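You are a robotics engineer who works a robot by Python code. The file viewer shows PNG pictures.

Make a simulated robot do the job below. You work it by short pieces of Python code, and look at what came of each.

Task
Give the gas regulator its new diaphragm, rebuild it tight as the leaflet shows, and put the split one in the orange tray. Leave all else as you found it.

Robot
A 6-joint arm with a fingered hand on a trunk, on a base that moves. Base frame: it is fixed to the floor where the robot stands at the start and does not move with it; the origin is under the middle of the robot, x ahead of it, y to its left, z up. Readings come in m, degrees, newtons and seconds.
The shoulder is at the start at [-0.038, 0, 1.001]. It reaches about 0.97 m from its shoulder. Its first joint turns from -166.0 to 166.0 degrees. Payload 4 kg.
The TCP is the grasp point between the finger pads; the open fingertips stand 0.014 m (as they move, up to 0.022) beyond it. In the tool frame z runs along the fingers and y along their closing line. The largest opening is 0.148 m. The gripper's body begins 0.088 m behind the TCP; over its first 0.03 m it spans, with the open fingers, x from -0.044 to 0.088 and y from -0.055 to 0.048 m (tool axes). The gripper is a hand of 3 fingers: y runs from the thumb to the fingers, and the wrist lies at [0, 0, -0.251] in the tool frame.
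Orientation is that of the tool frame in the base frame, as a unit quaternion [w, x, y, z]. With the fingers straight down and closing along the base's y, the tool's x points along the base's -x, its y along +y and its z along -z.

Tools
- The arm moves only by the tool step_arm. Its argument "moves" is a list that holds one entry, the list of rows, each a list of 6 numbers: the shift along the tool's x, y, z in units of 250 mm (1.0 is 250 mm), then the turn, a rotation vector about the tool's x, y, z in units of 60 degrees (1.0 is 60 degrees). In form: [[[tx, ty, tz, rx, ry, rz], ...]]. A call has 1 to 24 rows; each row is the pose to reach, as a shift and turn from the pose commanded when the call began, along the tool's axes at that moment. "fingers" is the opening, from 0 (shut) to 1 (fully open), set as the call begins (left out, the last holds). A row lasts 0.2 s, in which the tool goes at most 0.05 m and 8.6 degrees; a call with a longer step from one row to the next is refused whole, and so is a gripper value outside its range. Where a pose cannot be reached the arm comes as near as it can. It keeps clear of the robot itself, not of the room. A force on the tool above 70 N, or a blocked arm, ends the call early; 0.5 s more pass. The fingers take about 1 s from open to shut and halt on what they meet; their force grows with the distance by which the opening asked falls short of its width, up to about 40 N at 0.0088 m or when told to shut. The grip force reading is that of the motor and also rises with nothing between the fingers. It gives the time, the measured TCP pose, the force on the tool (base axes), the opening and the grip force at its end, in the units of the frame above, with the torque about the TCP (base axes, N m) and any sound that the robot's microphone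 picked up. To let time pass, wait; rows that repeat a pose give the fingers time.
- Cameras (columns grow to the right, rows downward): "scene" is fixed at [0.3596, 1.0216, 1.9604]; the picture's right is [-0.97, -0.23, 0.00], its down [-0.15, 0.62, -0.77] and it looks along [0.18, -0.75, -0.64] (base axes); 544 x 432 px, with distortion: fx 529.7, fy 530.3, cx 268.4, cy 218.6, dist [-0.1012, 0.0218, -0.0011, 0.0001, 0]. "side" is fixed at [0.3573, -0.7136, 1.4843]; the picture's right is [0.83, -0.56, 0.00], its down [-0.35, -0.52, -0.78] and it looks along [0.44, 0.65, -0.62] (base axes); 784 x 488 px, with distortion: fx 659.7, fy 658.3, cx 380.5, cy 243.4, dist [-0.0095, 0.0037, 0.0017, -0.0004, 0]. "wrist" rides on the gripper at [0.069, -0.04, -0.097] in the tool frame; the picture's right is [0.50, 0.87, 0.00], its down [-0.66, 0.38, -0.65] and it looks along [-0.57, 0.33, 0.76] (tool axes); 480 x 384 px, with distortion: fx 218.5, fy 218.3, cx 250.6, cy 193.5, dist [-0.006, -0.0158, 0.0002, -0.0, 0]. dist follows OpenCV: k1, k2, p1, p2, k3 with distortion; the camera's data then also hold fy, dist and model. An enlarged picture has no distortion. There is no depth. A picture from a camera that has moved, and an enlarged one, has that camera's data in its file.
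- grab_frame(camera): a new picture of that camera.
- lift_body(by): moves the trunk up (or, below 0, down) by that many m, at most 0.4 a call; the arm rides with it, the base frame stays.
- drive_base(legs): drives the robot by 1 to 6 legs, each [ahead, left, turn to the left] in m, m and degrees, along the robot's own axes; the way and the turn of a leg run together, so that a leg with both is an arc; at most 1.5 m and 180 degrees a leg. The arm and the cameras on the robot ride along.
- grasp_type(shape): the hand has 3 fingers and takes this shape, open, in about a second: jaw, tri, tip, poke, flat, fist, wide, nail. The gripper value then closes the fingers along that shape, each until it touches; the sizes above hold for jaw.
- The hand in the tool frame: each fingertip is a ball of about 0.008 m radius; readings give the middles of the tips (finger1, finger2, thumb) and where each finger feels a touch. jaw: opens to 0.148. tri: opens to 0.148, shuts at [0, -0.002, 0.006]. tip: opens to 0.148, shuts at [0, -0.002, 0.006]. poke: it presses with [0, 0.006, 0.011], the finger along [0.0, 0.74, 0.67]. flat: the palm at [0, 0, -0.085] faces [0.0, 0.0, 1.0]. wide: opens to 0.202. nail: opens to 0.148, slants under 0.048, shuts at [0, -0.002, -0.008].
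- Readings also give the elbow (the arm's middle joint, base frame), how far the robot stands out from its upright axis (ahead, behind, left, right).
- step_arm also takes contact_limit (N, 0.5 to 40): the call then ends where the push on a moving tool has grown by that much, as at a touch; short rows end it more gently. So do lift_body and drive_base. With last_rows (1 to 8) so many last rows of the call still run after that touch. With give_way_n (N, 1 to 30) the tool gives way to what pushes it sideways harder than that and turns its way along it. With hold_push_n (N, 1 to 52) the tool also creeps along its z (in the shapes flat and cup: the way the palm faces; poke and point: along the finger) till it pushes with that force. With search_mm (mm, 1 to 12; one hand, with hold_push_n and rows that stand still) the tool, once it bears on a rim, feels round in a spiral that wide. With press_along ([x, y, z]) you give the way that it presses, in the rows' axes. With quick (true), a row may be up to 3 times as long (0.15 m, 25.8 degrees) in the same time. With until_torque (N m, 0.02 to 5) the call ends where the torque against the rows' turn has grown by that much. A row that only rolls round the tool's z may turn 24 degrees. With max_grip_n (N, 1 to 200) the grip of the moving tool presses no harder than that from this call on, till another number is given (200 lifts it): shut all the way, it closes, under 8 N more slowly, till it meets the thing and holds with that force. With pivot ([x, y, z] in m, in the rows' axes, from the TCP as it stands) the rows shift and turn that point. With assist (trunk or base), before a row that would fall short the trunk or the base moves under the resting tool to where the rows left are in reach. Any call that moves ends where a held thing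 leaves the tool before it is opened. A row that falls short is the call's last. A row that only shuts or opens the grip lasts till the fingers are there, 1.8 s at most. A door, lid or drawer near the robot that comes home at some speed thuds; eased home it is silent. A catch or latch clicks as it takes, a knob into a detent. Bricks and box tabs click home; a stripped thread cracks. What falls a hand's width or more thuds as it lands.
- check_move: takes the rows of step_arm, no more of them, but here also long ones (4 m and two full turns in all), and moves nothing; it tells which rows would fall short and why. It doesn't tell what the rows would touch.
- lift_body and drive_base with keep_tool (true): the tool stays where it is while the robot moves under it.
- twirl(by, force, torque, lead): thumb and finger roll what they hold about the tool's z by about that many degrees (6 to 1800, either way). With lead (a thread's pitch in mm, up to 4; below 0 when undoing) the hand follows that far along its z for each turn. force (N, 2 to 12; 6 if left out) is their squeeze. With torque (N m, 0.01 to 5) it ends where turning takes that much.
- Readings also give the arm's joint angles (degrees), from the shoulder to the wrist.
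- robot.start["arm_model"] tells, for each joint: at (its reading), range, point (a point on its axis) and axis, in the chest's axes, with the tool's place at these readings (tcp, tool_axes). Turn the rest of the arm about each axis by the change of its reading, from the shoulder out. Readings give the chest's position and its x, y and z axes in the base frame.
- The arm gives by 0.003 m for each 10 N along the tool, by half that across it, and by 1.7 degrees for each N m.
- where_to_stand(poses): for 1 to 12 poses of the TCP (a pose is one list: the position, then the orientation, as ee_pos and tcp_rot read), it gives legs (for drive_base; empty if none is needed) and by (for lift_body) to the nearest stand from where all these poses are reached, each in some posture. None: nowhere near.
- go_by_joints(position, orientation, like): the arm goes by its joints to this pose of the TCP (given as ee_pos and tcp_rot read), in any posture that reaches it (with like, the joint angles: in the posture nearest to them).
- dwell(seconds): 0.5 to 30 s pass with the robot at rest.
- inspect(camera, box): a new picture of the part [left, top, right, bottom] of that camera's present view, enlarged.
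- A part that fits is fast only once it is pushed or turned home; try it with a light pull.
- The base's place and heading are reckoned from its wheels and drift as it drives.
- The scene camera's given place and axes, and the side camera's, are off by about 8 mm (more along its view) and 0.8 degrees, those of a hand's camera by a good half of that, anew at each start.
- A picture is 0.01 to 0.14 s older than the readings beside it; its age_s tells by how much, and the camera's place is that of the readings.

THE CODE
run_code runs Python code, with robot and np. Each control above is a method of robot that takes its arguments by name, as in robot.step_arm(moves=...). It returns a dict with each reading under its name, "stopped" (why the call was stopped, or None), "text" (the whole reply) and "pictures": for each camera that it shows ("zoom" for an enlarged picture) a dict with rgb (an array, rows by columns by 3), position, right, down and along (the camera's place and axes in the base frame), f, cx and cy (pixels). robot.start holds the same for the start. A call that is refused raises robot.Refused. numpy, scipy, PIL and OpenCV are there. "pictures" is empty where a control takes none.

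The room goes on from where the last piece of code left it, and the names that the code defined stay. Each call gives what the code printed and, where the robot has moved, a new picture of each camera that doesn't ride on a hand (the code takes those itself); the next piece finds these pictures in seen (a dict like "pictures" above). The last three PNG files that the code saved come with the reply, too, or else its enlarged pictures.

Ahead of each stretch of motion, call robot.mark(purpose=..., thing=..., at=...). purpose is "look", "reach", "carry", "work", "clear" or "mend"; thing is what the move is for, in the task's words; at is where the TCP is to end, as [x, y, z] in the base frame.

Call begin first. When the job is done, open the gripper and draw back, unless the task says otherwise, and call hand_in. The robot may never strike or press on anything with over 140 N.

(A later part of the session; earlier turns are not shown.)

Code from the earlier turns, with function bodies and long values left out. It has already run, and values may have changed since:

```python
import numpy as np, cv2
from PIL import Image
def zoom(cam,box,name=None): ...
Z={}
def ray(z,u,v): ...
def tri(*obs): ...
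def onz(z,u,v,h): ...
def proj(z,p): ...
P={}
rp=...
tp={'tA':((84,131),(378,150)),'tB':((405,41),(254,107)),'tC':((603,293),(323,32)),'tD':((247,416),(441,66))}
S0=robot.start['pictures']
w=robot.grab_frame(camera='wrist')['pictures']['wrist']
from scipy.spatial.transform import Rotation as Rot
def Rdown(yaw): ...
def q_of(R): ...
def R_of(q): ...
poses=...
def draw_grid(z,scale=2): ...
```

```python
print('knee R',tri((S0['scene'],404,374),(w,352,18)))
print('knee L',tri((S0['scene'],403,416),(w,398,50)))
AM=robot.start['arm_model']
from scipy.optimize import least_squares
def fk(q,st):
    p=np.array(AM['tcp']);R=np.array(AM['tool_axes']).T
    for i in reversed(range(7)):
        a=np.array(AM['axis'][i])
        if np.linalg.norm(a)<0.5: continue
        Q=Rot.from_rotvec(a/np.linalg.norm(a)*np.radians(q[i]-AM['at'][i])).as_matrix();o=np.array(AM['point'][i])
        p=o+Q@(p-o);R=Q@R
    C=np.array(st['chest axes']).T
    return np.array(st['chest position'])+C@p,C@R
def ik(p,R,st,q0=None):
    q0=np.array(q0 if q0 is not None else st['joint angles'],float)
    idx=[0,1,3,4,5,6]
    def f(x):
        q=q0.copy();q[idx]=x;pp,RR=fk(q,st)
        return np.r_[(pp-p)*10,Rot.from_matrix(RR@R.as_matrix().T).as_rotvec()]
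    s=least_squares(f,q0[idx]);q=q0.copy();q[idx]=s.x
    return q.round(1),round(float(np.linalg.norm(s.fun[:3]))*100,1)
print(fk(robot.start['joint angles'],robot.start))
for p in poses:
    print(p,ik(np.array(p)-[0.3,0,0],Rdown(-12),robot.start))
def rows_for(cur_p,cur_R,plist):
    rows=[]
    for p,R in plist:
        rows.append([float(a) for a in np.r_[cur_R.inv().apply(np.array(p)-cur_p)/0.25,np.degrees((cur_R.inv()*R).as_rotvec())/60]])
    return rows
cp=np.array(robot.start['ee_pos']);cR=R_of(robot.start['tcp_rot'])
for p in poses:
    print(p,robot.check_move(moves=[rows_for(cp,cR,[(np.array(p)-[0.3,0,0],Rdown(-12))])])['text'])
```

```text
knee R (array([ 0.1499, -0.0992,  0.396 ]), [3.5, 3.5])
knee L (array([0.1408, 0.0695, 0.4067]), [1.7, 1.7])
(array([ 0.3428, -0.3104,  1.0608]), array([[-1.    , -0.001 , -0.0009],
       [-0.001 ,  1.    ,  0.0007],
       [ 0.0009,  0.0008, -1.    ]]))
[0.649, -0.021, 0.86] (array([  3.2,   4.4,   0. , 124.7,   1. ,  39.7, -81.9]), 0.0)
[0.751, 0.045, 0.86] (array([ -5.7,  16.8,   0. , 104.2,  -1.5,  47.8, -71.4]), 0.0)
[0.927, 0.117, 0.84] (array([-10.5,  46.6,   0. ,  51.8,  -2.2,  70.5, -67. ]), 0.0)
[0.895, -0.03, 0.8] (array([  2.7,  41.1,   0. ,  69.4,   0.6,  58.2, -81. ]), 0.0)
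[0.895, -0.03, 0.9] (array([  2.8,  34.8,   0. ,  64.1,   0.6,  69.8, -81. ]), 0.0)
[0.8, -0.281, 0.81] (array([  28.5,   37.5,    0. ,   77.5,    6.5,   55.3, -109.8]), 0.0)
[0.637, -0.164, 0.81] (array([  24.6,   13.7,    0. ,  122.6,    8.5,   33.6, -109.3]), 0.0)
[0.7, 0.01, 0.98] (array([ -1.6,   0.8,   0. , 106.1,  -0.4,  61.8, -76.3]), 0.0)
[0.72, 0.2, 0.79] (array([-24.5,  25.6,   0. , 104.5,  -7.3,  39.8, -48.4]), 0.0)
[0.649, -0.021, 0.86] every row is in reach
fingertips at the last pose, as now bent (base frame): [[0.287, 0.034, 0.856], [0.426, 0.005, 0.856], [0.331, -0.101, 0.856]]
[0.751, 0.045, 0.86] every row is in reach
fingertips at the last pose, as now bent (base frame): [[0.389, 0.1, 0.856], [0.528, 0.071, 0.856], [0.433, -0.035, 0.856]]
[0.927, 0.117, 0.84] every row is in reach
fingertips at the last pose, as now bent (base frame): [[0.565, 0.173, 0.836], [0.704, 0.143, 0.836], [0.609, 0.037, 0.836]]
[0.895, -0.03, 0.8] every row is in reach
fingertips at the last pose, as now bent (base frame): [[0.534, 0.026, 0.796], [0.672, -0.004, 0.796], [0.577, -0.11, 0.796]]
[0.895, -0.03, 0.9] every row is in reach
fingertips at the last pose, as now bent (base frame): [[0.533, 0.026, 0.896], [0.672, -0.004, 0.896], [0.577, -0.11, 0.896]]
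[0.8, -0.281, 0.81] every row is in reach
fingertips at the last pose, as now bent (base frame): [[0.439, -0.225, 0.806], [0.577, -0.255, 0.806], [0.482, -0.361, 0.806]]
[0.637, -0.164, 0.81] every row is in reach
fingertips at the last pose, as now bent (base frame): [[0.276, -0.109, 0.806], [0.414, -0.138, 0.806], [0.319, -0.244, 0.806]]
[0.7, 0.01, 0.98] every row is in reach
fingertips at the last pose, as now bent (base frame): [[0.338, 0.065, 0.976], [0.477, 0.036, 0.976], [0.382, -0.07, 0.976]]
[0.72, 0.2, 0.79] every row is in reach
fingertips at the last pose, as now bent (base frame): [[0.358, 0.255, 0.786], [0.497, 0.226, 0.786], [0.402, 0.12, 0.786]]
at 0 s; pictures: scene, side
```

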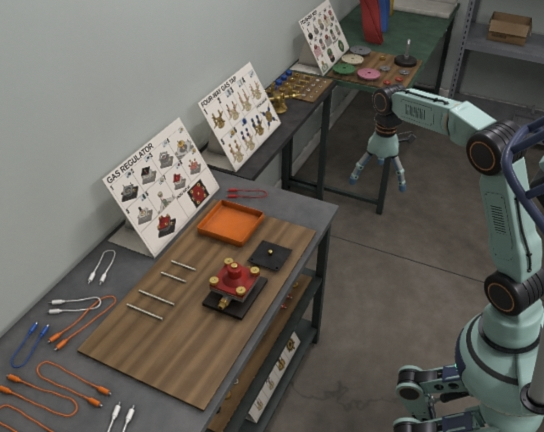

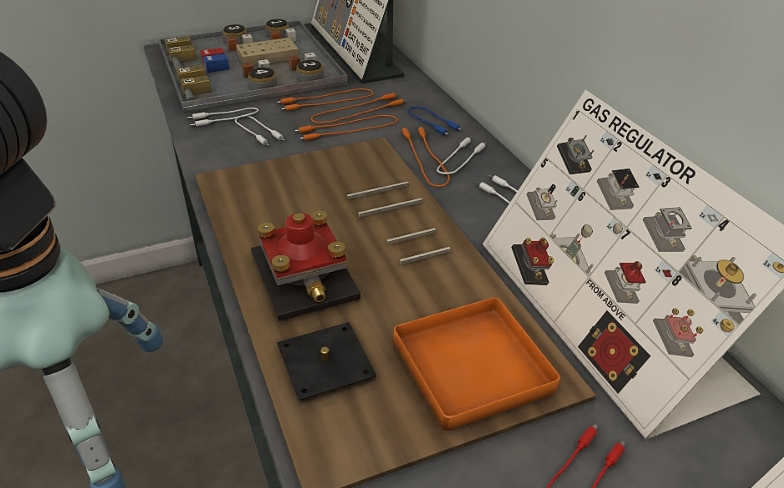

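```python
ST=robot.start
def show(r,keys=('time','ee_pos','wrist_force','torque','width','grip_force')):
    R=R_of(r['tcp_rot'])*Rdown(0).inv()
    print(' | '.join('%s %s'%(k,r.get(k)) for k in keys),'| zyx',R.as_euler('ZYX',degrees=True).round(2),'| stopped',r['stopped'])
    for k in r:
        if k not in ('stopped','text','time','ee_pos','tcp_rot','wrist_force','torque','width','grip_force','shape','fingertips','joint angles','elbow','trunk travel left (down, up)','robot x, y, heading','stands out','chest position','chest axes','pictures','arm_model'): print('   ',k,':',r[k])
robot.mark(purpose='reach',thing='gas regulator',at=[0.624,-0.31,1.058])
r=robot.drive_base(legs=[[0.28,0,0]]);print(r['text'])
r=robot.grasp_type(shape='tip');print(r['text']);ST=r
```

```text
time: 2.3
ee_pos: [0.6263, -0.3085, 1.0607]
tcp_rot: [0.0, -0.001, 1.0, 0.0]
wrist_force: [-0.1, 0.6, 0.3]
torque: [-0.01, 0.03, 0.02]
width: 0.1478
grip_force: 0.1
shape: jaw
fingertips: [[0.0715, 0.0408, 0.0057], [-0.0709, 0.0409, 0.0063], [0.0002, -0.0821, 0.0064]]
joint angles: [44.7, 8.5, 0.0, 85.6, 8.1, 78.0, -135.9]
elbow: [0.3826, -0.065, 1.3449]
trunk travel left (down, up): [-0.15, 0.167]
robot x, y, heading: [0.283, 0.0034, 0.1]
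stands out: [0.426, 0.315, 0.356, 0.401]
chest position: [0.2153, 0.0011, 1.0074]
chest axes: [[0.9805, 0.0012, -0.1963], [-0.0013, 1.0, 0.0], [0.1963, 0.0002, 0.9805]]
time: 3.2
ee_pos: [0.6265, -0.3085, 1.0608]
tcp_rot: [0.0, -0.001, 1.0, 0.0]
wrist_force: [0.3, -0.5, 0.8]
torque: [-0.03, 0.03, -0.01]
width: 0.1478
grip_force: 0.0
shape: tip
fingertips: [[0.0715, 0.0408, 0.0057], [-0.0709, 0.0409, 0.0063], [0.0002, -0.0821, 0.0064]]
joint angles: [44.7, 8.5, 0.0, 85.6, 8.1, 78.0, -135.9]
elbow: [0.3817, -0.0646, 1.3453]
trunk travel left (down, up): [-0.15, 0.167]
robot x, y, heading: [0.2835, 0.0034, 0.1]
stands out: [0.426, 0.316, 0.356, 0.401]
chest position: [0.2155, 0.0011, 1.0073]
chest axes: [[0.9806, 0.0012, -0.196], [-0.0013, 1.0, 0.0], [0.196, 0.0002, 0.9806]]
at 3 s; pictures: scene, side
```

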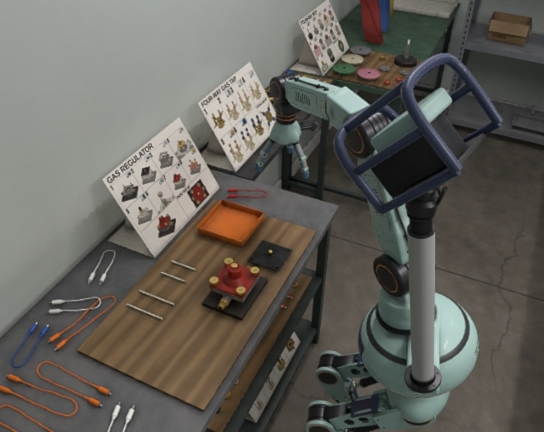

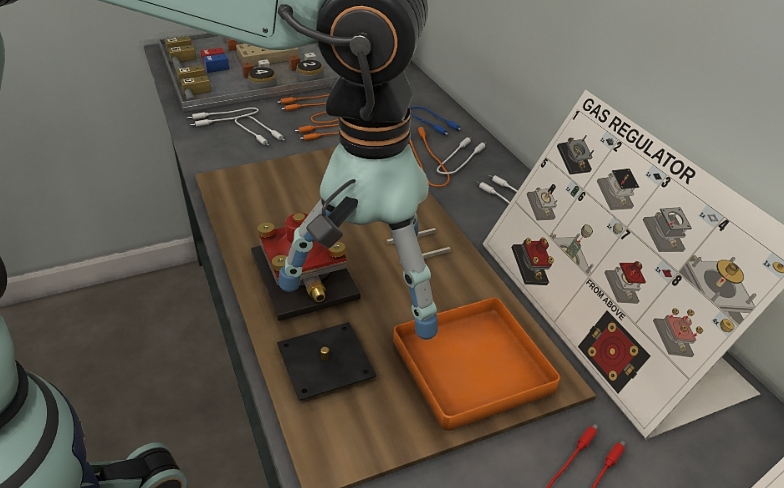

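```python
def zoom(cam,box,name=None):
    r=robot.inspect(camera=cam,box=[int(round(b)) for b in box])
    z=r['pictures']['zoom'];z['cam']=cam;z['tp']=np.array(ST['ee_pos']);z['tR']=R_of(ST['tcp_rot']);z['tips']=np.array(ST['fingertips'])
    if name: Image.fromarray(z['rgb']).save(name)
    return z
def grab(cam,name=None,s=2):
    z=robot.grab_frame(camera=cam)['pictures'][cam];z['cam']=cam;z['tp']=np.array(ST['ee_pos']);z['tR']=R_of(ST['tcp_rot']);z['tips']=np.array(ST['fingertips'])
    if name: Image.fromarray(z['rgb']).resize((z['rgb'].shape[1]*s,z['rgb'].shape[0]*s),Image.LANCZOS).save(name)
    return z
for k in Z: Z[k]['cam']='side' if k[0]=='s' else 'scene'
W0=grab('wrist','a.png')
print({a:b for a,b in W0.items() if a!='rgb'})
for k in ['A','B','C','D','dA','dB','dC','dD']: print(k,proj(W0,P[k]))
print(W0['tR'].inv().apply(W0['position']-W0['tp']))
```

```text
{'position': array([ 0.5575, -0.3502,  1.157 ]), 'right': array([-0.5001,  0.8659,  0.0001]), 'down': array([0.6558, 0.3786, 0.6532]), 'along': array([ 0.5656,  0.3267, -0.7572]), 'f': 218.5, 'cx': 250.6, 'cy': 193.5, 'fy': 218.3, 'dist': array([-0.006 , -0.0158,  0.0002, -0.    ,  0.    ]), 'model': 'radial', 'age_s': 0.037, 'cam': 'wrist', 'tp': array([ 0.6265, -0.3085,  1.0608]), 'tR': Rotation.from_matrix(array([[-1.   , -0.002,  0.   ],
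                            [-0.002,  1.   ,  0.   ],
                            [-0.   ,  0.   , -1.   ]])), 'tips': array([[ 0.0715,  0.0408,  0.0057],
       [-0.0709,  0.0409,  0.0063],
       [ 0.0002, -0.0821,  0.0064]])}
A [408.4482 213.6228]
B [367.0958 234.946 ]
C [344.5038 215.916 ]
D [387.7353 190.6623]
dA [356.2179 126.9797]
dB [315.7132 158.6964]
dC [285.3684 130.0833]
dD [326.737   91.6465]
[ 0.0691 -0.0416 -0.0962]
at 3 s; pictures: a.png
```

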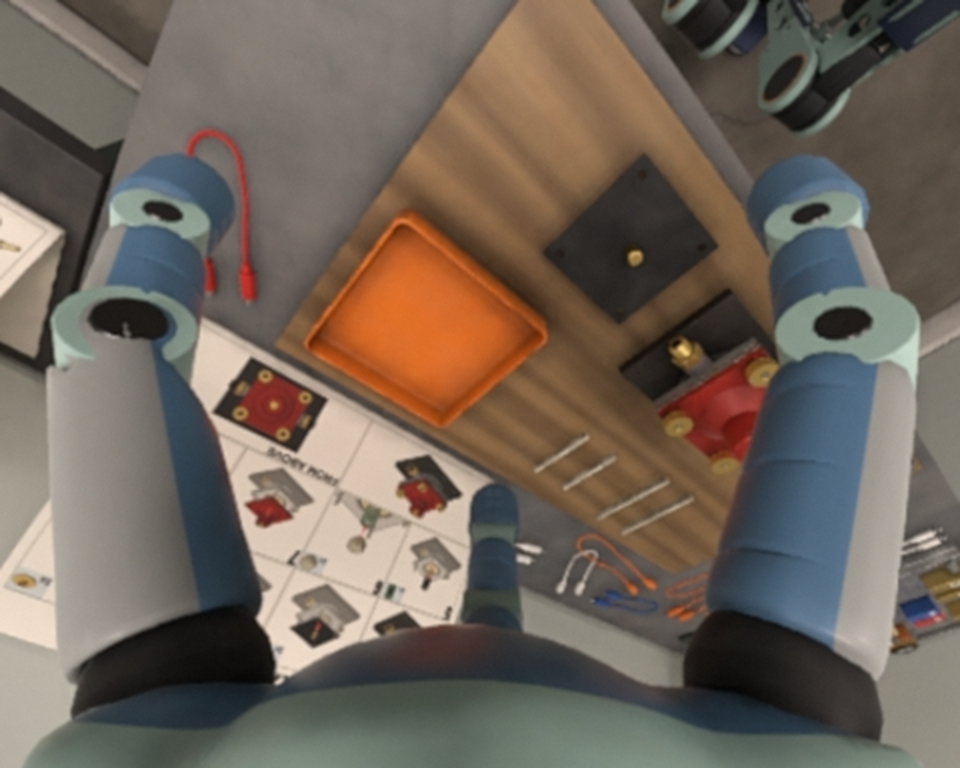

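```python
Z['w0a']=zoom('wrist',[262,70,372,168],'a.png')
Z['w0b']=zoom('wrist',[300,150,410,245],'b.png')
Z['w0c']=zoom('wrist',[258,205,358,275],'c.png')
for k in ['w0a','w0b','w0c']: print(Z[k]['rgb'].shape,Z[k]['f'],Z[k]['position'],Z[k]['along'])
```

```text
(384, 480, 3) 843.4 [ 0.5575 -0.3502  1.157 ] [ 0.5656  0.3267 -0.7572]
(384, 480, 3) 874.0 [ 0.5575 -0.3502  1.157 ] [ 0.5656  0.3267 -0.7572]
(384, 480, 3) 1043.6 [ 0.5575 -0.3502  1.157 ] [ 0.5656  0.3267 -0.7572]
at 3 s; pictures: a.png, b.png, c.png
```

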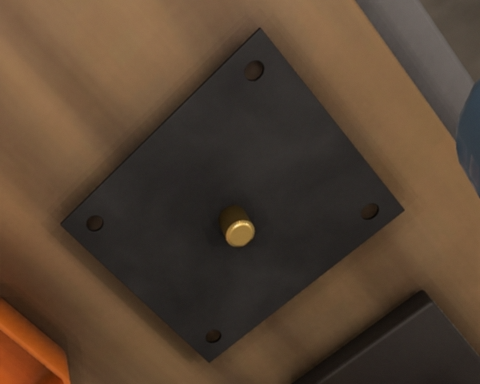

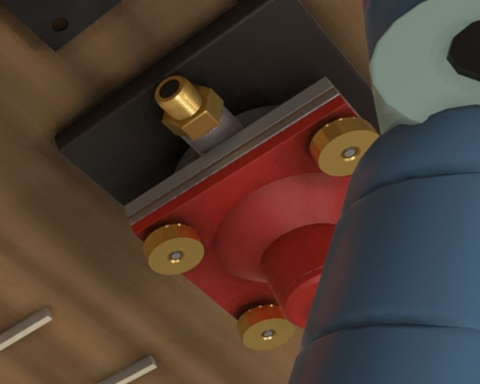

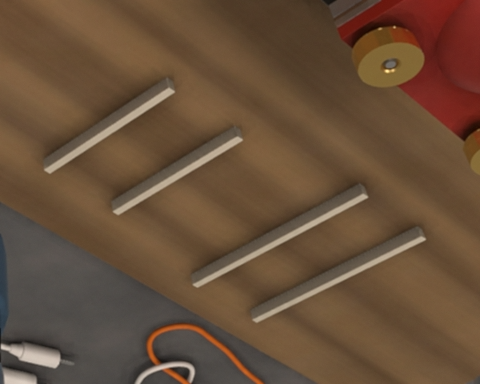

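```python
OBS=[]
for k,(a,b) in {'A':((243,123),(302,243)),'B':((443,77),(157,189)),'C':((509,196),(236,86)),'D':((299,247),(377,135)),'top':((367,81),(265,108))}.items():
    OBS+= [(k,Z['s1'],*a),(k,Z['c1'],*b)]
for k,(a,b) in {'dA':((165,181),(310,294)),'dB':((462,97),(161,243)),'dC':((573,318),(233,144)),'dD':((257,414),(377,191)),'dpin':((362,203),(270,193)),
'cA':((117,165),(320,314)),'cB':((486,62),(134,252)),'cC':((626,338),(223,127)),'cD':((227,459),(403,185))}.items():
    OBS+= [(k,Z['s2'],*a),(k,Z['c3'],*b)]
for k,(a,b) in rp.items(): OBS+= [(k,Z['s3'],*a),(k,Z['c4'],*b)]
for k,a in {'dD':(254,70),'dA':(369.5,211.5),'dB':(213,336),'dC':(95,223),'dpin':(239.5,234),'cD':(261,28.5),'cA':(404,210),'cB':(209,361),'cC':(61,223.5)}.items(): OBS.append((k,Z['w0a'],*a))
for k,a in {'D':(349,153),'C':(176,256),'B':(268,334)}.items(): OBS.append((k,Z['w0b'],*a))
for k,a in {'r4n':(172,88),'r4f':(47,169),'r3n':(240,136),'r3f':(116,211),'r2n':(365,193),'r2f':(195,284),'r1n':(423,236),'r1f':(255,319)}.items(): OBS.append((k,Z['w0c'],*a))

CAM_T=np.array([0.069,-0.04,-0.097])
def cam_tcp(z):  # TCP from the hand camera's reported place
    return z['position']-z['tR'].apply(CAM_T)
CMD={'p':cam_tcp(W0),'R':Rdown(0.1)}
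LOG=[]
def yaw_of(R): return (R*Rdown(0).inv()).as_euler('ZYX',degrees=True)[0]
def path_pts(wps,rad=0.03,n=400):
    wps=[np.array(p,float) for p in wps];out=[wps[0]]
    for i in range(1,len(wps)-1):
        a,b,c=wps[i-1],wps[i],wps[i+1]
        la,lc=np.linalg.norm(a-b),np.linalg.norm(c-b)
        if la<1e-6 or lc<1e-6: continue
        ra=min(rad,la*(0.5 if i>1 else 0.6));rc=min(rad,lc*(0.5 if i<len(wps)-2 else 0.6))
        p0=b+(a-b)/la*ra;p2=b+(c-b)/lc*rc
        for t in np.linspace(0,1,15): out.append((1-t)**2*p0+2*t*(1-t)*b+t*t*p2)
    out.append(wps[-1]);return np.array(out)
def plan(wps,R1=None,v=0.042,w=7.5,rad=0.03,rspan=(0,1),nmin=2):
    p0,R0=CMD['p'],CMD['R'];R1=R0 if R1 is None else R1
    pts=path_pts([p0]+list(wps),rad);s=np.r_[0,np.cumsum(np.linalg.norm(np.diff(pts,axis=0),axis=1))];L=s[-1]
    rv=(R1*R0.inv()).as_rotvec()
    for N in range(nmin,80):
        t=np.arange(N+1)/N
        a=min(0.5,2.5/N);vm=1/(1-a)
        e=np.where(t<a,vm*t*t/(2*a),np.where(t>1-a,1-vm*(1-t)**2/(2*a),vm*(t-a/2)))
        f=np.clip((e-rspan[0])/(rspan[1]-rspan[0]),0,1)
        if np.diff(e).max()*L<=v and np.diff(f).max()*np.degrees(np.linalg.norm(rv))<=w: break
    return [(np.array([np.interp(x*L,s,pts[:,k]) for k in range(3)]),Rot.from_rotvec(rv*g)*R0) for x,g in zip(e[1:],f[1:])]
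def run(pl,quiet=False,**kw):
    global ST
    while pl:
        part,pl=pl[:24],pl[24:]
        r=robot.step_arm(moves=[rows_for(CMD['p'],CMD['R'],part)],**kw);ST=r
        CMD['p'],CMD['R']=part[-1][0].copy(),part[-1][1]
        if r['stopped']: break
    if not quiet: show(r)
    return r
def go(wps,yaw=None,R=None,v=0.042,w=7.5,rad=0.03,rspan=(0,1),nmin=2,**kw):
    if yaw is not None: R=Rdown(yaw)
    return run(plan(wps,R,v,w,rad,rspan,nmin),**kw)
def state():
    z=grab('wrist');f=fk(ST['joint angles'],ST)[0]
    print('cmd',CMD['p'],'cam',cam_tcp(z),'ee',np.array(ST['ee_pos']),'fk',f,'yaw cmd %.2f'%yaw_of(CMD['R']))
    return z
robot.mark(purpose='reach',thing='near right nut of the gas regulator',at=[0.649,-0.021,0.862])
r=go([[0.649,-0.021,0.98],[0.649,-0.021,0.925]],yaw=-57.5,fingers=0.3,rad=0.06)
print(r['text'])
W1=state();grab('wrist','a.png')
```

```text
time 5.8 | ee_pos [0.6493, -0.0188, 0.9239] | wrist_force [0.4, 0.3, -0.4] | torque [-0.02, 0.02, 0.01] | width 0.0423 | grip_force 0.0 | zyx [-57.64  -0.11  -0.2 ] | stopped None
    joints allow a turn about the tool's z of : [200.0, -130.0]
time: 5.8
ee_pos: [0.6493, -0.0188, 0.9239]
tcp_rot: [0.0, 0.482, 0.876, -0.002]
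wrist_force: [0.4, 0.3, -0.4]
torque: [-0.02, 0.02, 0.01]
width: 0.0423
grip_force: 0.0
shape: tip
fingertips: [[0.0265, 0.0154, 0.0065], [-0.0249, 0.0145, 0.0059], [-0.0002, -0.0285, 0.0063]]
joint angles: [2.9, 0.1, 0.0, 117.0, 0.5, 51.7, -35.5]
elbow: [0.3562, -0.0031, 1.3593]
joints allow a turn about the tool's z of: [200.0, -130.0]
trunk travel left (down, up): [-0.15, 0.167]
robot x, y, heading: [0.2835, 0.0034, 0.1]
stands out: [0.432, 0.316, 0.356, 0.26]
chest position: [0.2155, 0.0011, 1.0073]
chest axes: [[0.9806, 0.0013, -0.196], [-0.0013, 1.0, 0.0], [0.196, 0.0002, 0.9806]]
cmd [ 0.649 -0.021  0.925] cam [ 0.6507 -0.0194  0.9253] ee [ 0.6493 -0.0188  0.9239] fk [ 0.6498 -0.0175  0.9255] yaw cmd -57.50
at 6 s; pictures: scene, side, a.png
```

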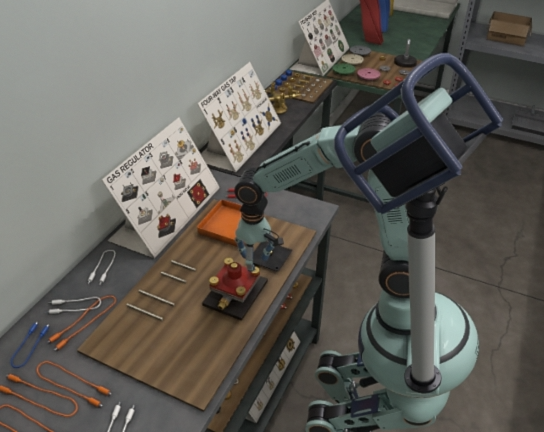

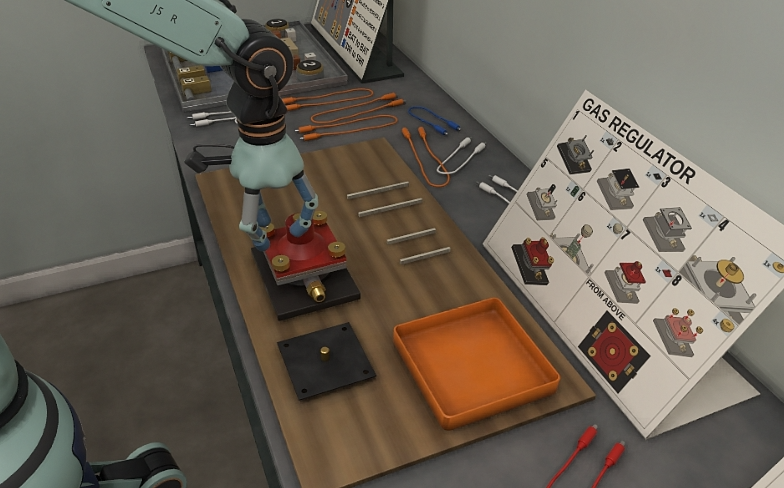

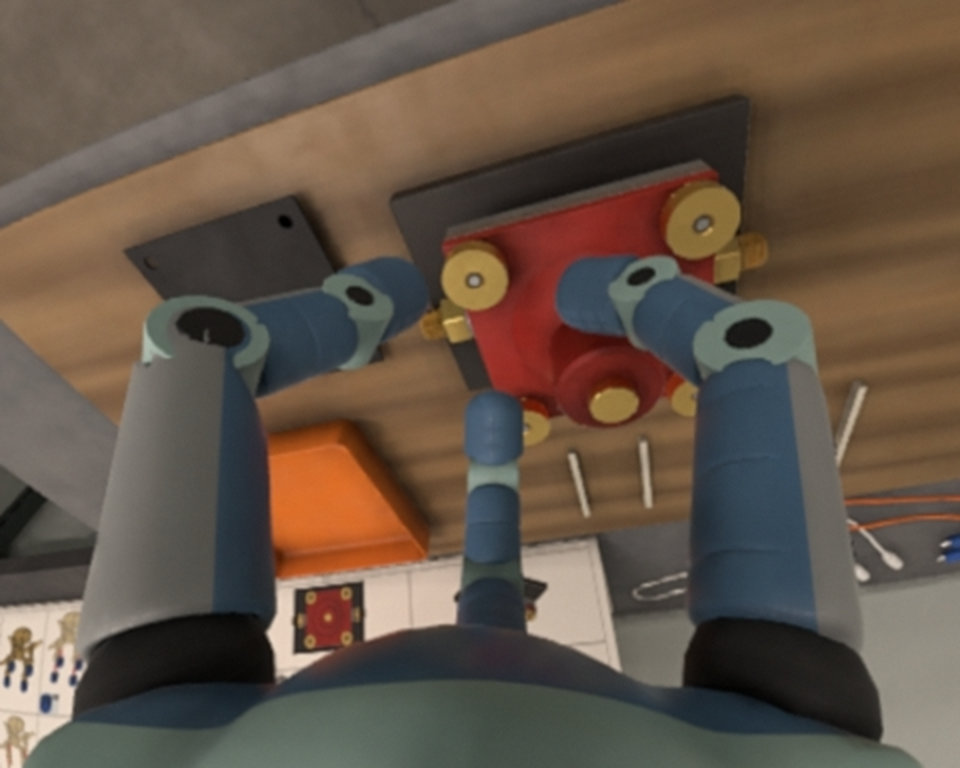

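```python
Z['w1a']=zoom('wrist',[190,85,310,225],'a.png')
Z['w1b']=zoom('wrist',[280,75,390,225],'b.png')
Z['s5']=zoom('side',[215,170,365,290],'c.png')
```

```text
at 6 s; pictures: a.png, b.png, c.png
```

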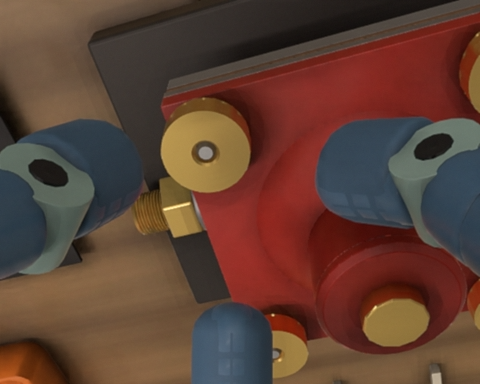

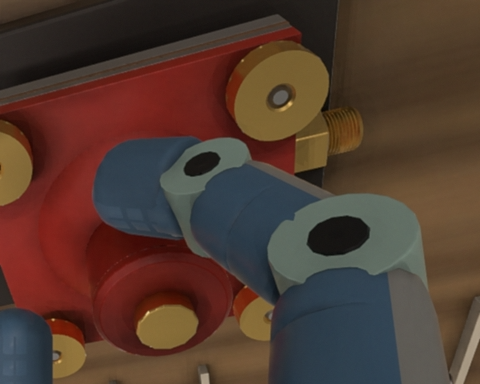

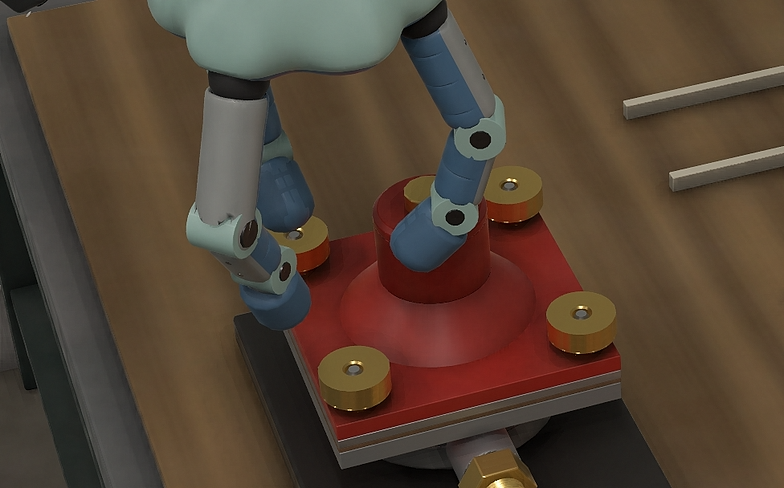

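```python
Z['w1c']=zoom('wrist',[55,85,175,185],'a.png')
Z['w1d']=zoom('wrist',[270,185,360,265],'b.png')
Z['c6']=zoom('scene',[205,220,296,300],'c.png')
```

```text
at 6 s; pictures: a.png, b.png, c.png
```

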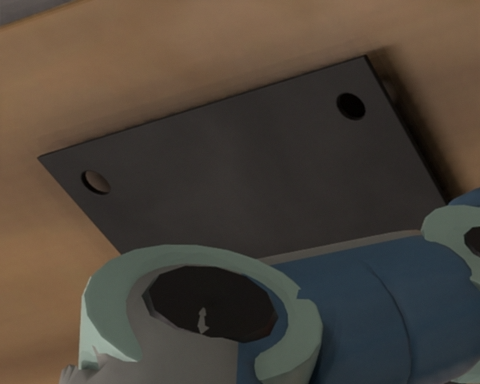

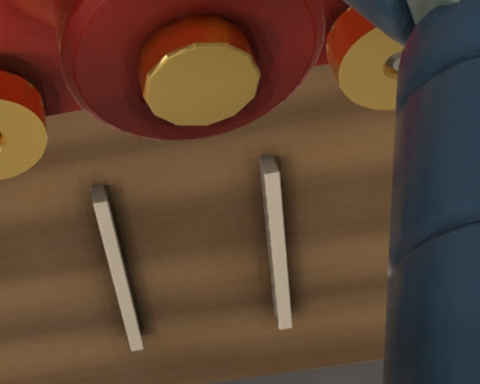

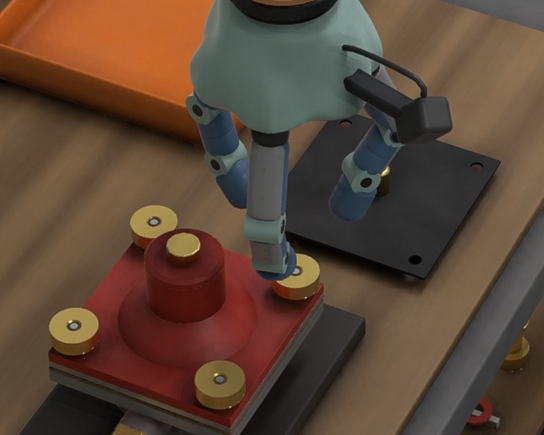

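```python
for k,a in {'D':(205.5,152.5),'C':(275.5,354),'top':(396,322)}.items(): OBS.append((k,Z['w1a'],*a))
OBS.append(('A',Z['w1b'],280.5,97))
for k,a in {'dA':(351,106),'dD':(96,182),'cD':(38,158),'cA':(366,57)}.items(): OBS.append((k,Z['w1c'],*a))
for k,a in {'r4n':(100,201),'r4f':(136,349),'r3n':(271,172),'r3f':(284,327)}.items(): OBS.append((k,Z['w1d'],*a))
# poses of the hand
POSES={}
def addpose(name,z,cmd=True):
    ps=[cam_tcp(z),z['tp']]+([CMD['p']+OFF] if cmd else [])
    POSES[name]=(np.mean(ps,axis=0),z['tR'] if not cmd else CMD['R'])
OFF=np.zeros(3)
POSES['p0']=(np.array([0.6262,-0.3088,1.0604]),Rdown(0.1));POSES['p1']=(np.array([0.6497,-0.0194,0.925]),Rdown(-57.55))
for k in Z:
    if k.startswith('w0'): Z[k]['pose']='p0'
    if k.startswith('w1') or k in('s5','c6'): Z[k]['pose']='p1'
z=W0;CAM_R=np.array([[0.4992,0.8665,0],[-0.6556,0.3776,-0.6539],[-0.5665,0.3264,0.7566]])  # rows right,down,along in tool
TIPOBS=[(2,Z['s5'],287,306),(1,Z['s5'],415,247),(0,Z['s5'],289,206),(2,Z['c6'],349,204),(0,Z['c6'],275,262),(1,Z['w1a'],232,343),(0,Z['w1a'],366,172),(2,Z['w1a'],94,170)]
CAL={'side':np.zeros(6),'scene':np.zeros(6),'wrist':np.zeros(6)};PD={}
def cam_of(z,cal=None,pd=None):
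    cal=cal or CAL;pd=PD if pd is None else pd
    c=cal[z['cam']];o=dict(z);Q=Rot.from_rotvec(c[3:])
    if z['cam']=='wrist':
        p,R=pose_of(z,pd)
        o['position']=p+R.apply(CAM_T+c[:3]);ax=R.apply(Q.apply(CAM_R))
    else:
        o['position']=z['position']+c[:3];ax=Q.apply(np.array([z['right'],z['down'],z['along']]))
    o['right'],o['down'],o['along']=ax;return o
def pose_of(z,pd=None):
    pd=PD if pd is None else pd
    p,R=POSES[z['pose']];d=pd.get(z['pose'],np.zeros(6))
    return p+d[:3],Rot.from_rotvec(d[3:])*R
EXTRA=[]
def BA(verbose=True):
    global CAL,PD
    names=sorted({o[0] for o in OBS});pn=sorted(POSES)
    for n in names:
        if n not in P: P[n]=tri(*[(cam_of(z),u,v) for k,z,u,v in OBS if k==n])[0]
    def un(x):
        cal={'side':x[:6],'scene':x[6:12],'wrist':x[12:18]};pd={n:x[18+6*i:24+6*i] for i,n in enumerate(pn)}
        o=18+6*len(pn);return cal,pd,{n:x[o+3*i:o+3*i+3] for i,n in enumerate(names)}
    def f(x,det=False):
        cal,pd,pt=un(x);res=[];cc={}
        def C(z):
            if id(z) not in cc: cc[id(z)]=cam_of(z,cal,pd)
            return cc[id(z)]
        for k,z,u,v in OBS:
            e=proj(C(z),pt[k])-[u,v];res+=list(e/(2.5 if k[0]=='r' else 1.0))
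            if det and np.abs(e).max()>2.5: print('  res',k,z['cam'],z.get('pose'),e.round(1))
        for i,z,u,v in TIPOBS:
            p,R=pose_of(z,pd);q=p+R.apply(z['tips'][i]);c=C(z);e=(proj(c,q)-[u,v])*((q-c['position'])@c['along'])/z['f'];res+=list(e/0.001)
            if det: print('  tip',i,z['cam'],(e*1000).round(1))
        for k in('side','scene'): res+=list(cal[k][:3]/0.007)+list(cal[k][3:]/np.radians(0.6))
        res+=list(cal['wrist'][:3]/0.003)+list(cal['wrist'][3:]/np.radians(0.35))
        for n in pn: res+=list(pd[n][:3]/0.0006)+list(pd[n][3:]/np.radians(0.12))
        for g in EXTRA: res+=list(np.atleast_1d(g(pt)))
        return np.array(res)
    x0=np.r_[CAL['side'],CAL['scene'],CAL['wrist'],np.concatenate([PD.get(n,np.zeros(6)) for n in pn]),np.concatenate([P[n] for n in names])]
    s=least_squares(f,x0,loss='soft_l1',x_scale=0.001,max_nfev=25)
    CAL,PD,pt=un(s.x);P.update(pt)
    if verbose:
        f(s.x,True);print('cost',s.cost)
        for k in CAL: print(k,(CAL[k][:3]*1000).round(1),np.degrees(CAL[k][3:]).round(2))
        for k in PD: print(k,(PD[k][:3]*1000).round(1),np.degrees(PD[k][3:]).round(2))
EXTRA.append(lambda pt:[(pt[k][2]-pt['D'][2])/0.0003 for k in 'ABC']+[(pt[k][2]-pt['dD'][2])/0.0003 for k in('dA','dB','dC')])
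import time;t=time.time();BA();print(time.time()-t)
for k in ['A','B','C','D','top','dA','dB','dC','dD','dpin','r1n','r2f','r3n','r4f']: print(k,P[k])
```

```text
tip 2 side [ 0.1 -2.6]
  tip 1 side [-0.8 -0.5]
  tip 0 side [-0.5  1.4]
  tip 2 scene [-3.3  0.6]
  tip 0 scene [ 1.4 -1.4]
  tip 1 wrist [-0.3 -3.3]
  tip 0 wrist [-1.8  0.4]
  tip 2 wrist [3.1 1.7]
cost 26.111339597575732
side [-0.7 -2.   5.1] [-0.26 -0.18 -0.09]
scene [ 2.7 -7.6 -1.9] [-0.15  0.06 -0.02]
wrist [-1.7  4.4 -6.5] [ 0.24  0.01 -0.25]
p0 [ 0.   0.1 -0.1] [ 0.   -0.02 -0.  ]
p1 [-0.  -0.1  0.1] [0.01 0.04 0.01]
6.909918546676636
A [0.6678 0.0559 0.8712]
B [0.7519 0.0377 0.8714]
C [ 0.734  -0.046   0.8713]
D [ 0.6499 -0.0283  0.8713]
top [0.7007 0.0043 0.9103]
dA [ 0.6046 -0.1197  0.8017]
dB [ 0.6885 -0.1378  0.8017]
dC [ 0.6707 -0.2218  0.8017]
dD [ 0.5866 -0.2037  0.8017]
dpin [ 0.6378 -0.1708  0.8191]
r1n [0.8734 0.1511 0.7994]
r2f [0.9811 0.0669 0.7993]
r3n [ 0.8582 -0.0007  0.7995]
r4f [ 0.9333 -0.0743  0.7998]
at 6 s; pictures: none, as the robot has not moved
```

```python
c=cam_of(Z['s5']);p,R=pose_of(Z['s5'])
def fing_pt(c,p,R,az_tool,u,v,off):
    er=R.apply([np.cos(az_tool),np.sin(az_tool),0]);n=np.cross([0,0,1],er)
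    o,d=ray(c,u,v)
    if (o-p)@n<0:n=-n
    q=o+d*(((p+n*off-o)@n)/(d@n));return round((q-p)@er*1000,1),round((q-p)[2]*1000,1)
az=np.radians(150)
for nm,uv,off in [('PIP',(480,140),0.010),('DIP',(455,218),0.009),('tip',(415,247),0),('tipend',(392,252),0),('base',(425,22),0),('PIPout',(505,120),0.0),('DIPout',(478,215),0.0),('mid out',(492,175),0),('mid in',(442,165),0)]: print(nm,fing_pt(c,p,R,az,*uv,off))
c1=cam_of(Z['s1']);ctr=np.mean([P[k] for k in 'ABCD'],axis=0);print('ctr',ctr)
def px2mm(c,p): return ((p-c['position'])@c['along'])/c['f']*1000
print('nut dia',68*px2mm(c1,P['D']),'tower dia',106*px2mm(c1,P['top']),'dome',182*px2mm(c1,ctr))
def z_on_axis(c,xy,u,v):
    o,d=ray(c,u,v);t=((np.array(xy[:2])-o[:2])@d[:2])/(d[:2]@d[:2]);return o+t*d
print('tower top',z_on_axis(c1,ctr,369,101),'tower bottom',z_on_axis(c1,ctr,372,152))
for k,(a,b) in {'covD':((282,299),(405,150)),'baseD':((289,452),(446,182))}.items(): print(k,tri((c1,*a),(cam_of(Z['c1']),*b)))
for a,b in ['AB','BC','CD','DA']: d=P[b]-P[a];print(a,b,np.linalg.norm(d),np.degrees(np.arctan2(d[1],d[0])))
for a,b in ['AB','BC','CD','DA']: d=P['d'+b]-P['d'+a];print(a,b,np.linalg.norm(d),np.degrees(np.arctan2(d[1],d[0])))
```

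```text
PIP (np.float64(55.0), np.float64(44.2))
DIP (np.float64(44.5), np.float64(11.6))
tip (np.float64(29.6), np.float64(-6.6))
tipend (np.float64(21.5), np.float64(-8.2))
base (np.float64(39.7), np.float64(85.8))
PIPout (np.float64(63.8), np.float64(44.9))
DIPout (np.float64(52.3), np.float64(5.5))
mid out (np.float64(58.1), np.float64(22.3))
mid in (np.float64(41.4), np.float64(27.8))
ctr [0.7009 0.0048 0.8713]
nut dia 26.355145280573534 tower dia 41.903568002973444 dome 73.7658492840024
tower top [0.7011 0.0047 0.9001] tower bottom [0.7005 0.005  0.8745]
covD (array([ 0.6369, -0.0356,  0.8558]), [0.4, 0.4])
baseD (array([ 0.6206, -0.0643,  0.8058]), [0.1, 0.1])
A B 0.0860564972566091 -12.209870807450697
B C 0.08551502635895901 -102.07401507194632
C D 0.0859995133834721 168.1366189188038
D A 0.08603522157550894 77.96399211899556
A B 0.08586794020311478 -12.154861034127661
B C 0.08590470879448556 -102.02194495832418
C D 0.08596397796977287 167.8134572485564
D A 0.0858570135275362 77.91404149456355
at 6 s; pictures: none, as the robot has not moved
```

```python
OFF=np.array([0.0005,0.0012,0.0])   # true minus commanded, from the readings so far
r=go([P['D']*[1,1,0]+[0,0,0.90]-OFF,P['D']*[1,1,0]+[0,0,0.8745]-OFF],yaw=-75,v=0.02,fingers=0.27)
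W2=state()
Z['w2a']=zoom('wrist',[175,105,325,245],'a.png')
Z['s6']=zoom('side',[235,205,345,295],'b.png')
Z['c7']=zoom('scene',[215,235,290,295],'c.png')
print(ST['fingertips'])
```

```text
time 7.0 | ee_pos [0.6502, -0.0279, 0.8732] | wrist_force [0.5, -0.1, -0.2] | torque [-0.03, 0.04, 0.02] | width 0.0401 | grip_force 0.1 | zyx [-75.05   0.18  -0.14] | stopped None
    joints allow a turn about the tool's z of : [190.0, -150.0]
cmd [ 0.6494 -0.0295  0.8745] cam [ 0.6507 -0.0278  0.8741] ee [ 0.6502 -0.0279  0.8732] fk [ 0.6497 -0.0264  0.8739] yaw cmd -75.00
[[0.024, 0.0139, 0.0063], [-0.0246, 0.0141, 0.006], [0.0, -0.029, 0.0059]]
at 7 s; pictures: scene, side, a.png, b.png, c.png
```

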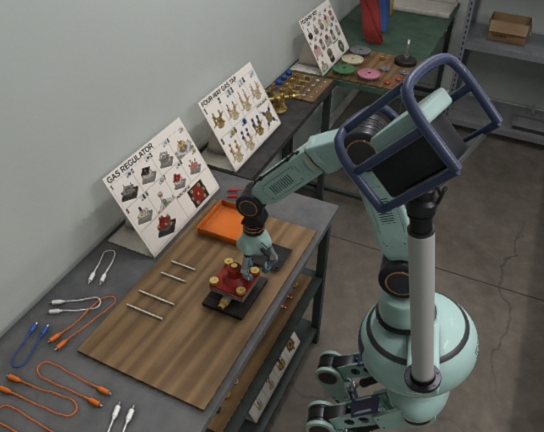

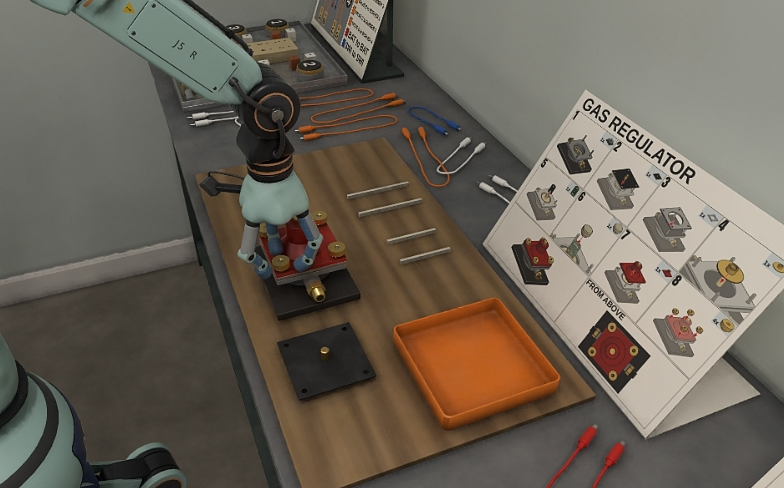

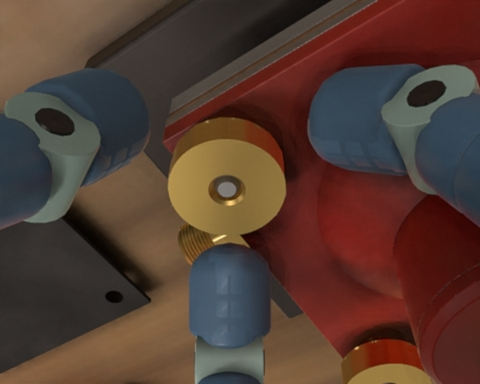

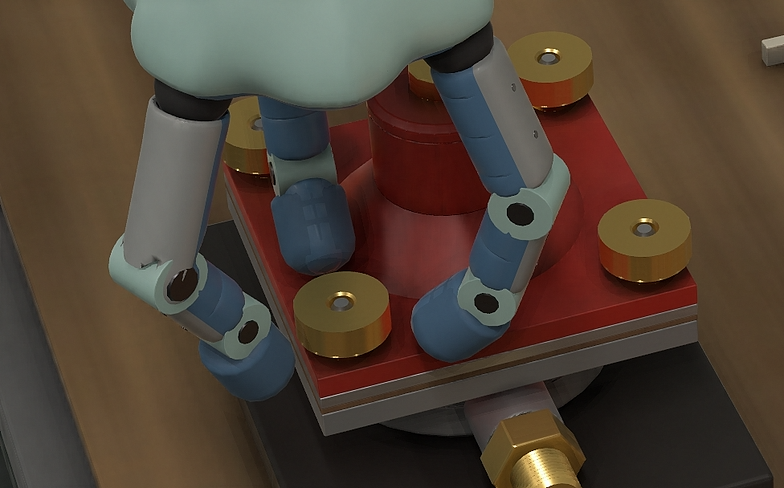

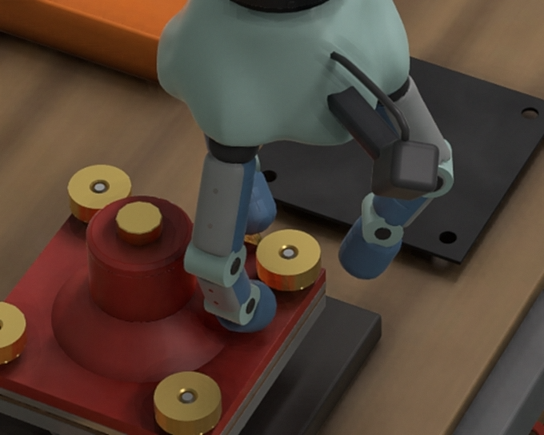

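```python
POSES['p2']=(np.array([0.650,-0.028,0.874]),Rdown(-75))
for k in('w2a','s6','c7'): Z[k]['pose']='p2'
def overlay(z,name,pts=(),tips=True,s=2,circles=()):
    c=cam_of(z);im=cv2.resize(z['rgb'],None,fx=s,fy=s,interpolation=cv2.INTER_CUBIC).copy()
    def I(p): return tuple(int(round(a)) for a in ((proj(c,p)+0.5)*s-0.5))
    if tips:
        p,R=pose_of(z)
        for t in z['tips']:
            q=p+R.apply(t);cv2.circle(im,I(q),int(8/px2mm(c,q)*s),(0,255,0),1);cv2.circle(im,I(q),2,(0,255,0),-1)
    for q in pts: cv2.drawMarker(im,I(q),(255,0,255),cv2.MARKER_CROSS,10,1)
    for q,rad in circles:
        cv2.polylines(im,[np.array([I(np.array(q)+rad*np.array([np.cos(a),np.sin(a),0])) for a in np.linspace(0,2*np.pi,48)])],True,(0,255,255),1)
    Image.fromarray(im).save(name)
cs=[(P['D']+[0,0,0.0005],0.013),(P['D']+[0,0,-0.0085],0.013)]
overlay(Z['w2a'],'a.png',[P['D']],circles=cs);overlay(Z['s6'],'b.png',[P['D']],circles=cs,s=1.5);overlay(Z['c7'],'c.png',[P['D']],circles=cs)
```

```text
at 7 s; pictures: a.png, b.png, c.png
```

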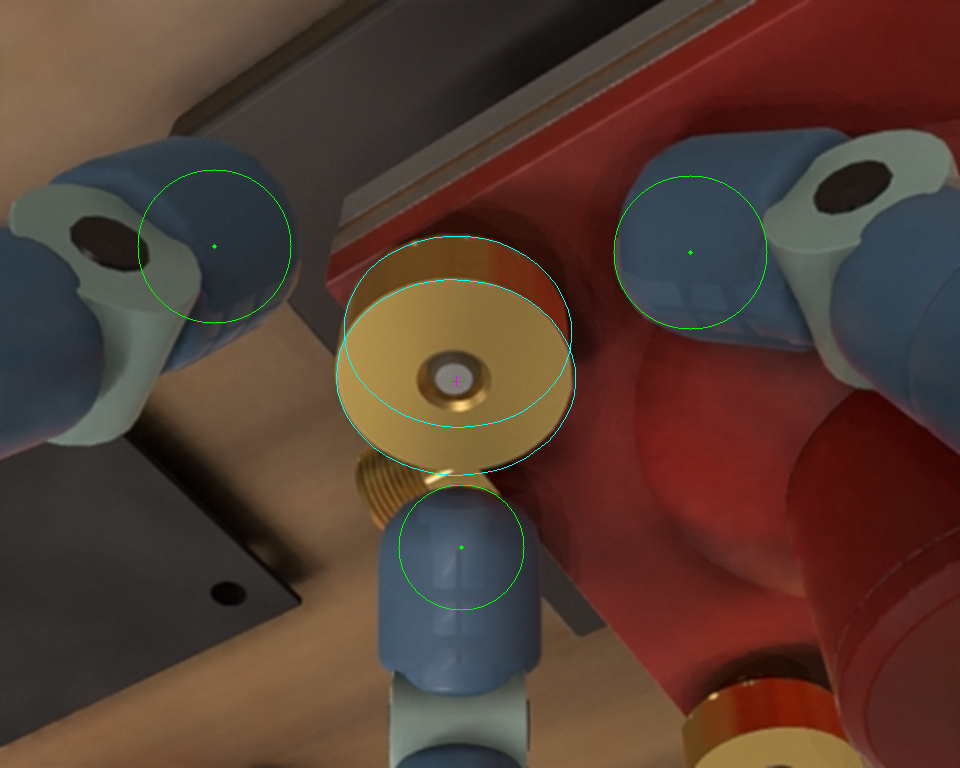

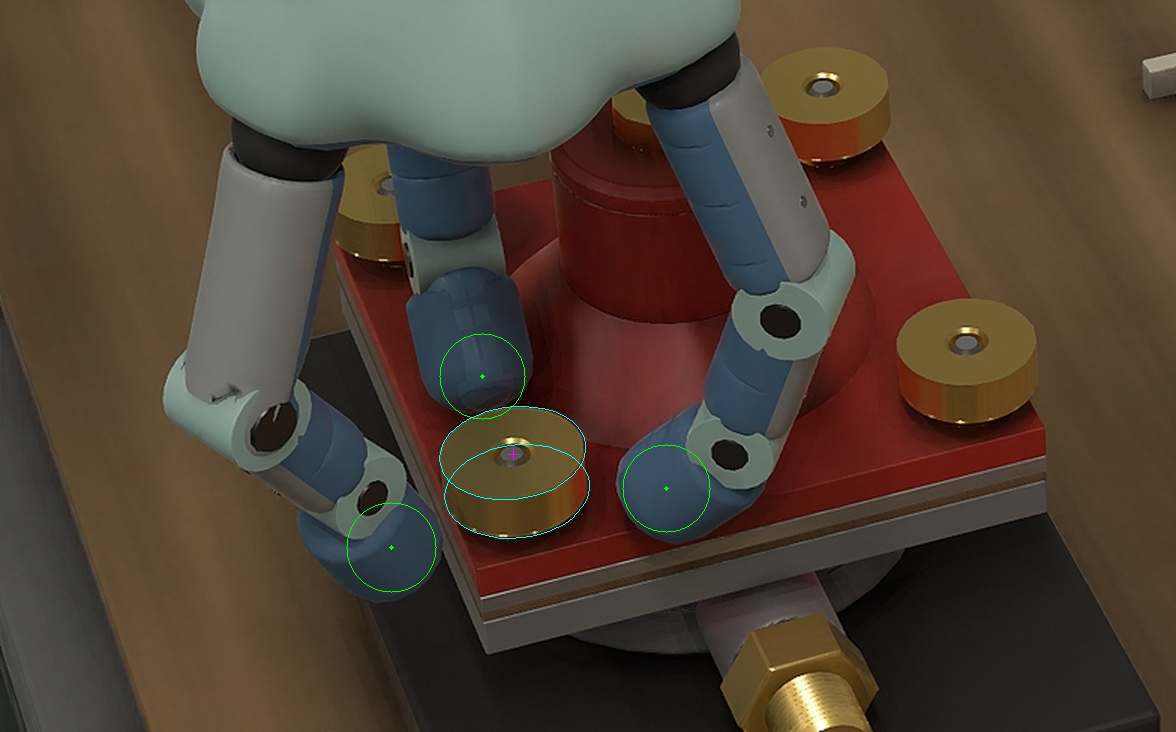

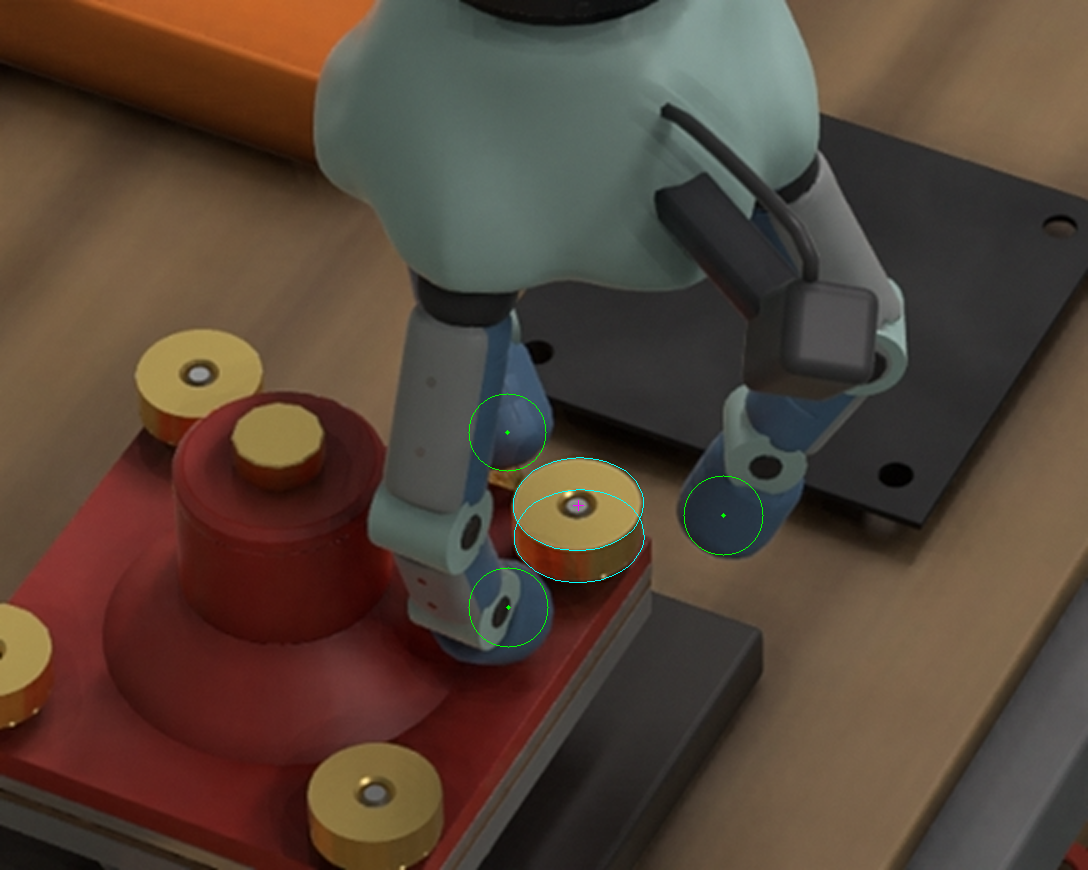

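```python
def hold(n=1,**kw): return run([(CMD['p'].copy(),CMD['R'])]*n,**kw)
robot.mark(purpose='work',thing='near right nut of the gas regulator',at=list(map(float,CMD['p'])))
r=hold(1,fingers=0.0);print(r['fingertips'])
r=run([(CMD['p'].copy(),Rdown(-75+a)) for a in (3,7,12,17.5)],until_torque=1.0);print(r['text'])
Z['s7']=zoom('side',[235,205,345,295],'b.png');zoom('wrist',[175,105,325,245],'a.png');
```

```text
time 8.3 | ee_pos [0.6497, -0.0279, 0.8731] | wrist_force [-1.6, 0.5, 0.6] | torque [0.02, 0.02, -0.04] | width 0.0214 | grip_force 27.9 | zyx [-74.89   0.18  -0.14] | stopped None
    mean force : [-0.19, 0.26, 0.23]
    touch : [[0.0106, 0.0066, 0.0049], [-0.012, 0.0072, 0.0052], [0.0001, -0.0125, 0.0043]]
    joints allow a turn about the tool's z of : [190.0, -150.0]
[[0.0135, 0.0092, 0.0049], [-0.0162, 0.0089, 0.0054], [-0.0002, -0.0168, 0.0051]]
time 9.5 | ee_pos [0.6505, -0.029, 0.873] | wrist_force [-1.9, 2.8, 0.0] | torque [0.0, -0.03, 0.01] | width 0.0223 | grip_force 40.3 | zyx [-57.64   0.     0.  ] | stopped None
    touch : [[0.0113, 0.0074, 0.0048], [-0.011, 0.0067, 0.0049], [-0.0006, -0.0123, 0.0049]]
    joints allow a turn about the tool's z of : [210.0, -130.0]
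time: 9.5
ee_pos: [0.6505, -0.029, 0.873]
tcp_rot: [0.0, 0.482, 0.876, 0.0]
wrist_force: [-1.9, 2.8, 0.0]
torque: [0.0, -0.03, 0.01]
width: 0.0223
grip_force: 40.3
shape: tip
fingertips: [[0.0146, 0.0093, 0.005], [-0.0153, 0.0092, 0.0047], [0.0001, -0.016, 0.0047]]
touch: [[0.0113, 0.0074, 0.0048], [-0.011, 0.0067, 0.0049], [-0.0006, -0.0123, 0.0049]]
joint angles: [4.6, 5.0, 0.0, 120.6, 1.5, 43.2, -37.8]
elbow: [0.3887, -0.0042, 1.3489]
joints allow a turn about the tool's z of: [210.0, -130.0]
trunk travel left (down, up): [-0.15, 0.167]
robot x, y, heading: [0.2835, 0.0034, 0.1]
stands out: [0.424, 0.316, 0.357, 0.26]
chest position: [0.2154, 0.0014, 1.0073]
chest axes: [[0.9806, 0.0012, -0.196], [-0.0013, 1.0, -0.0002], [0.196, 0.0005, 0.9806]]
at 10 s; pictures: scene, side, b.png, a.png
```

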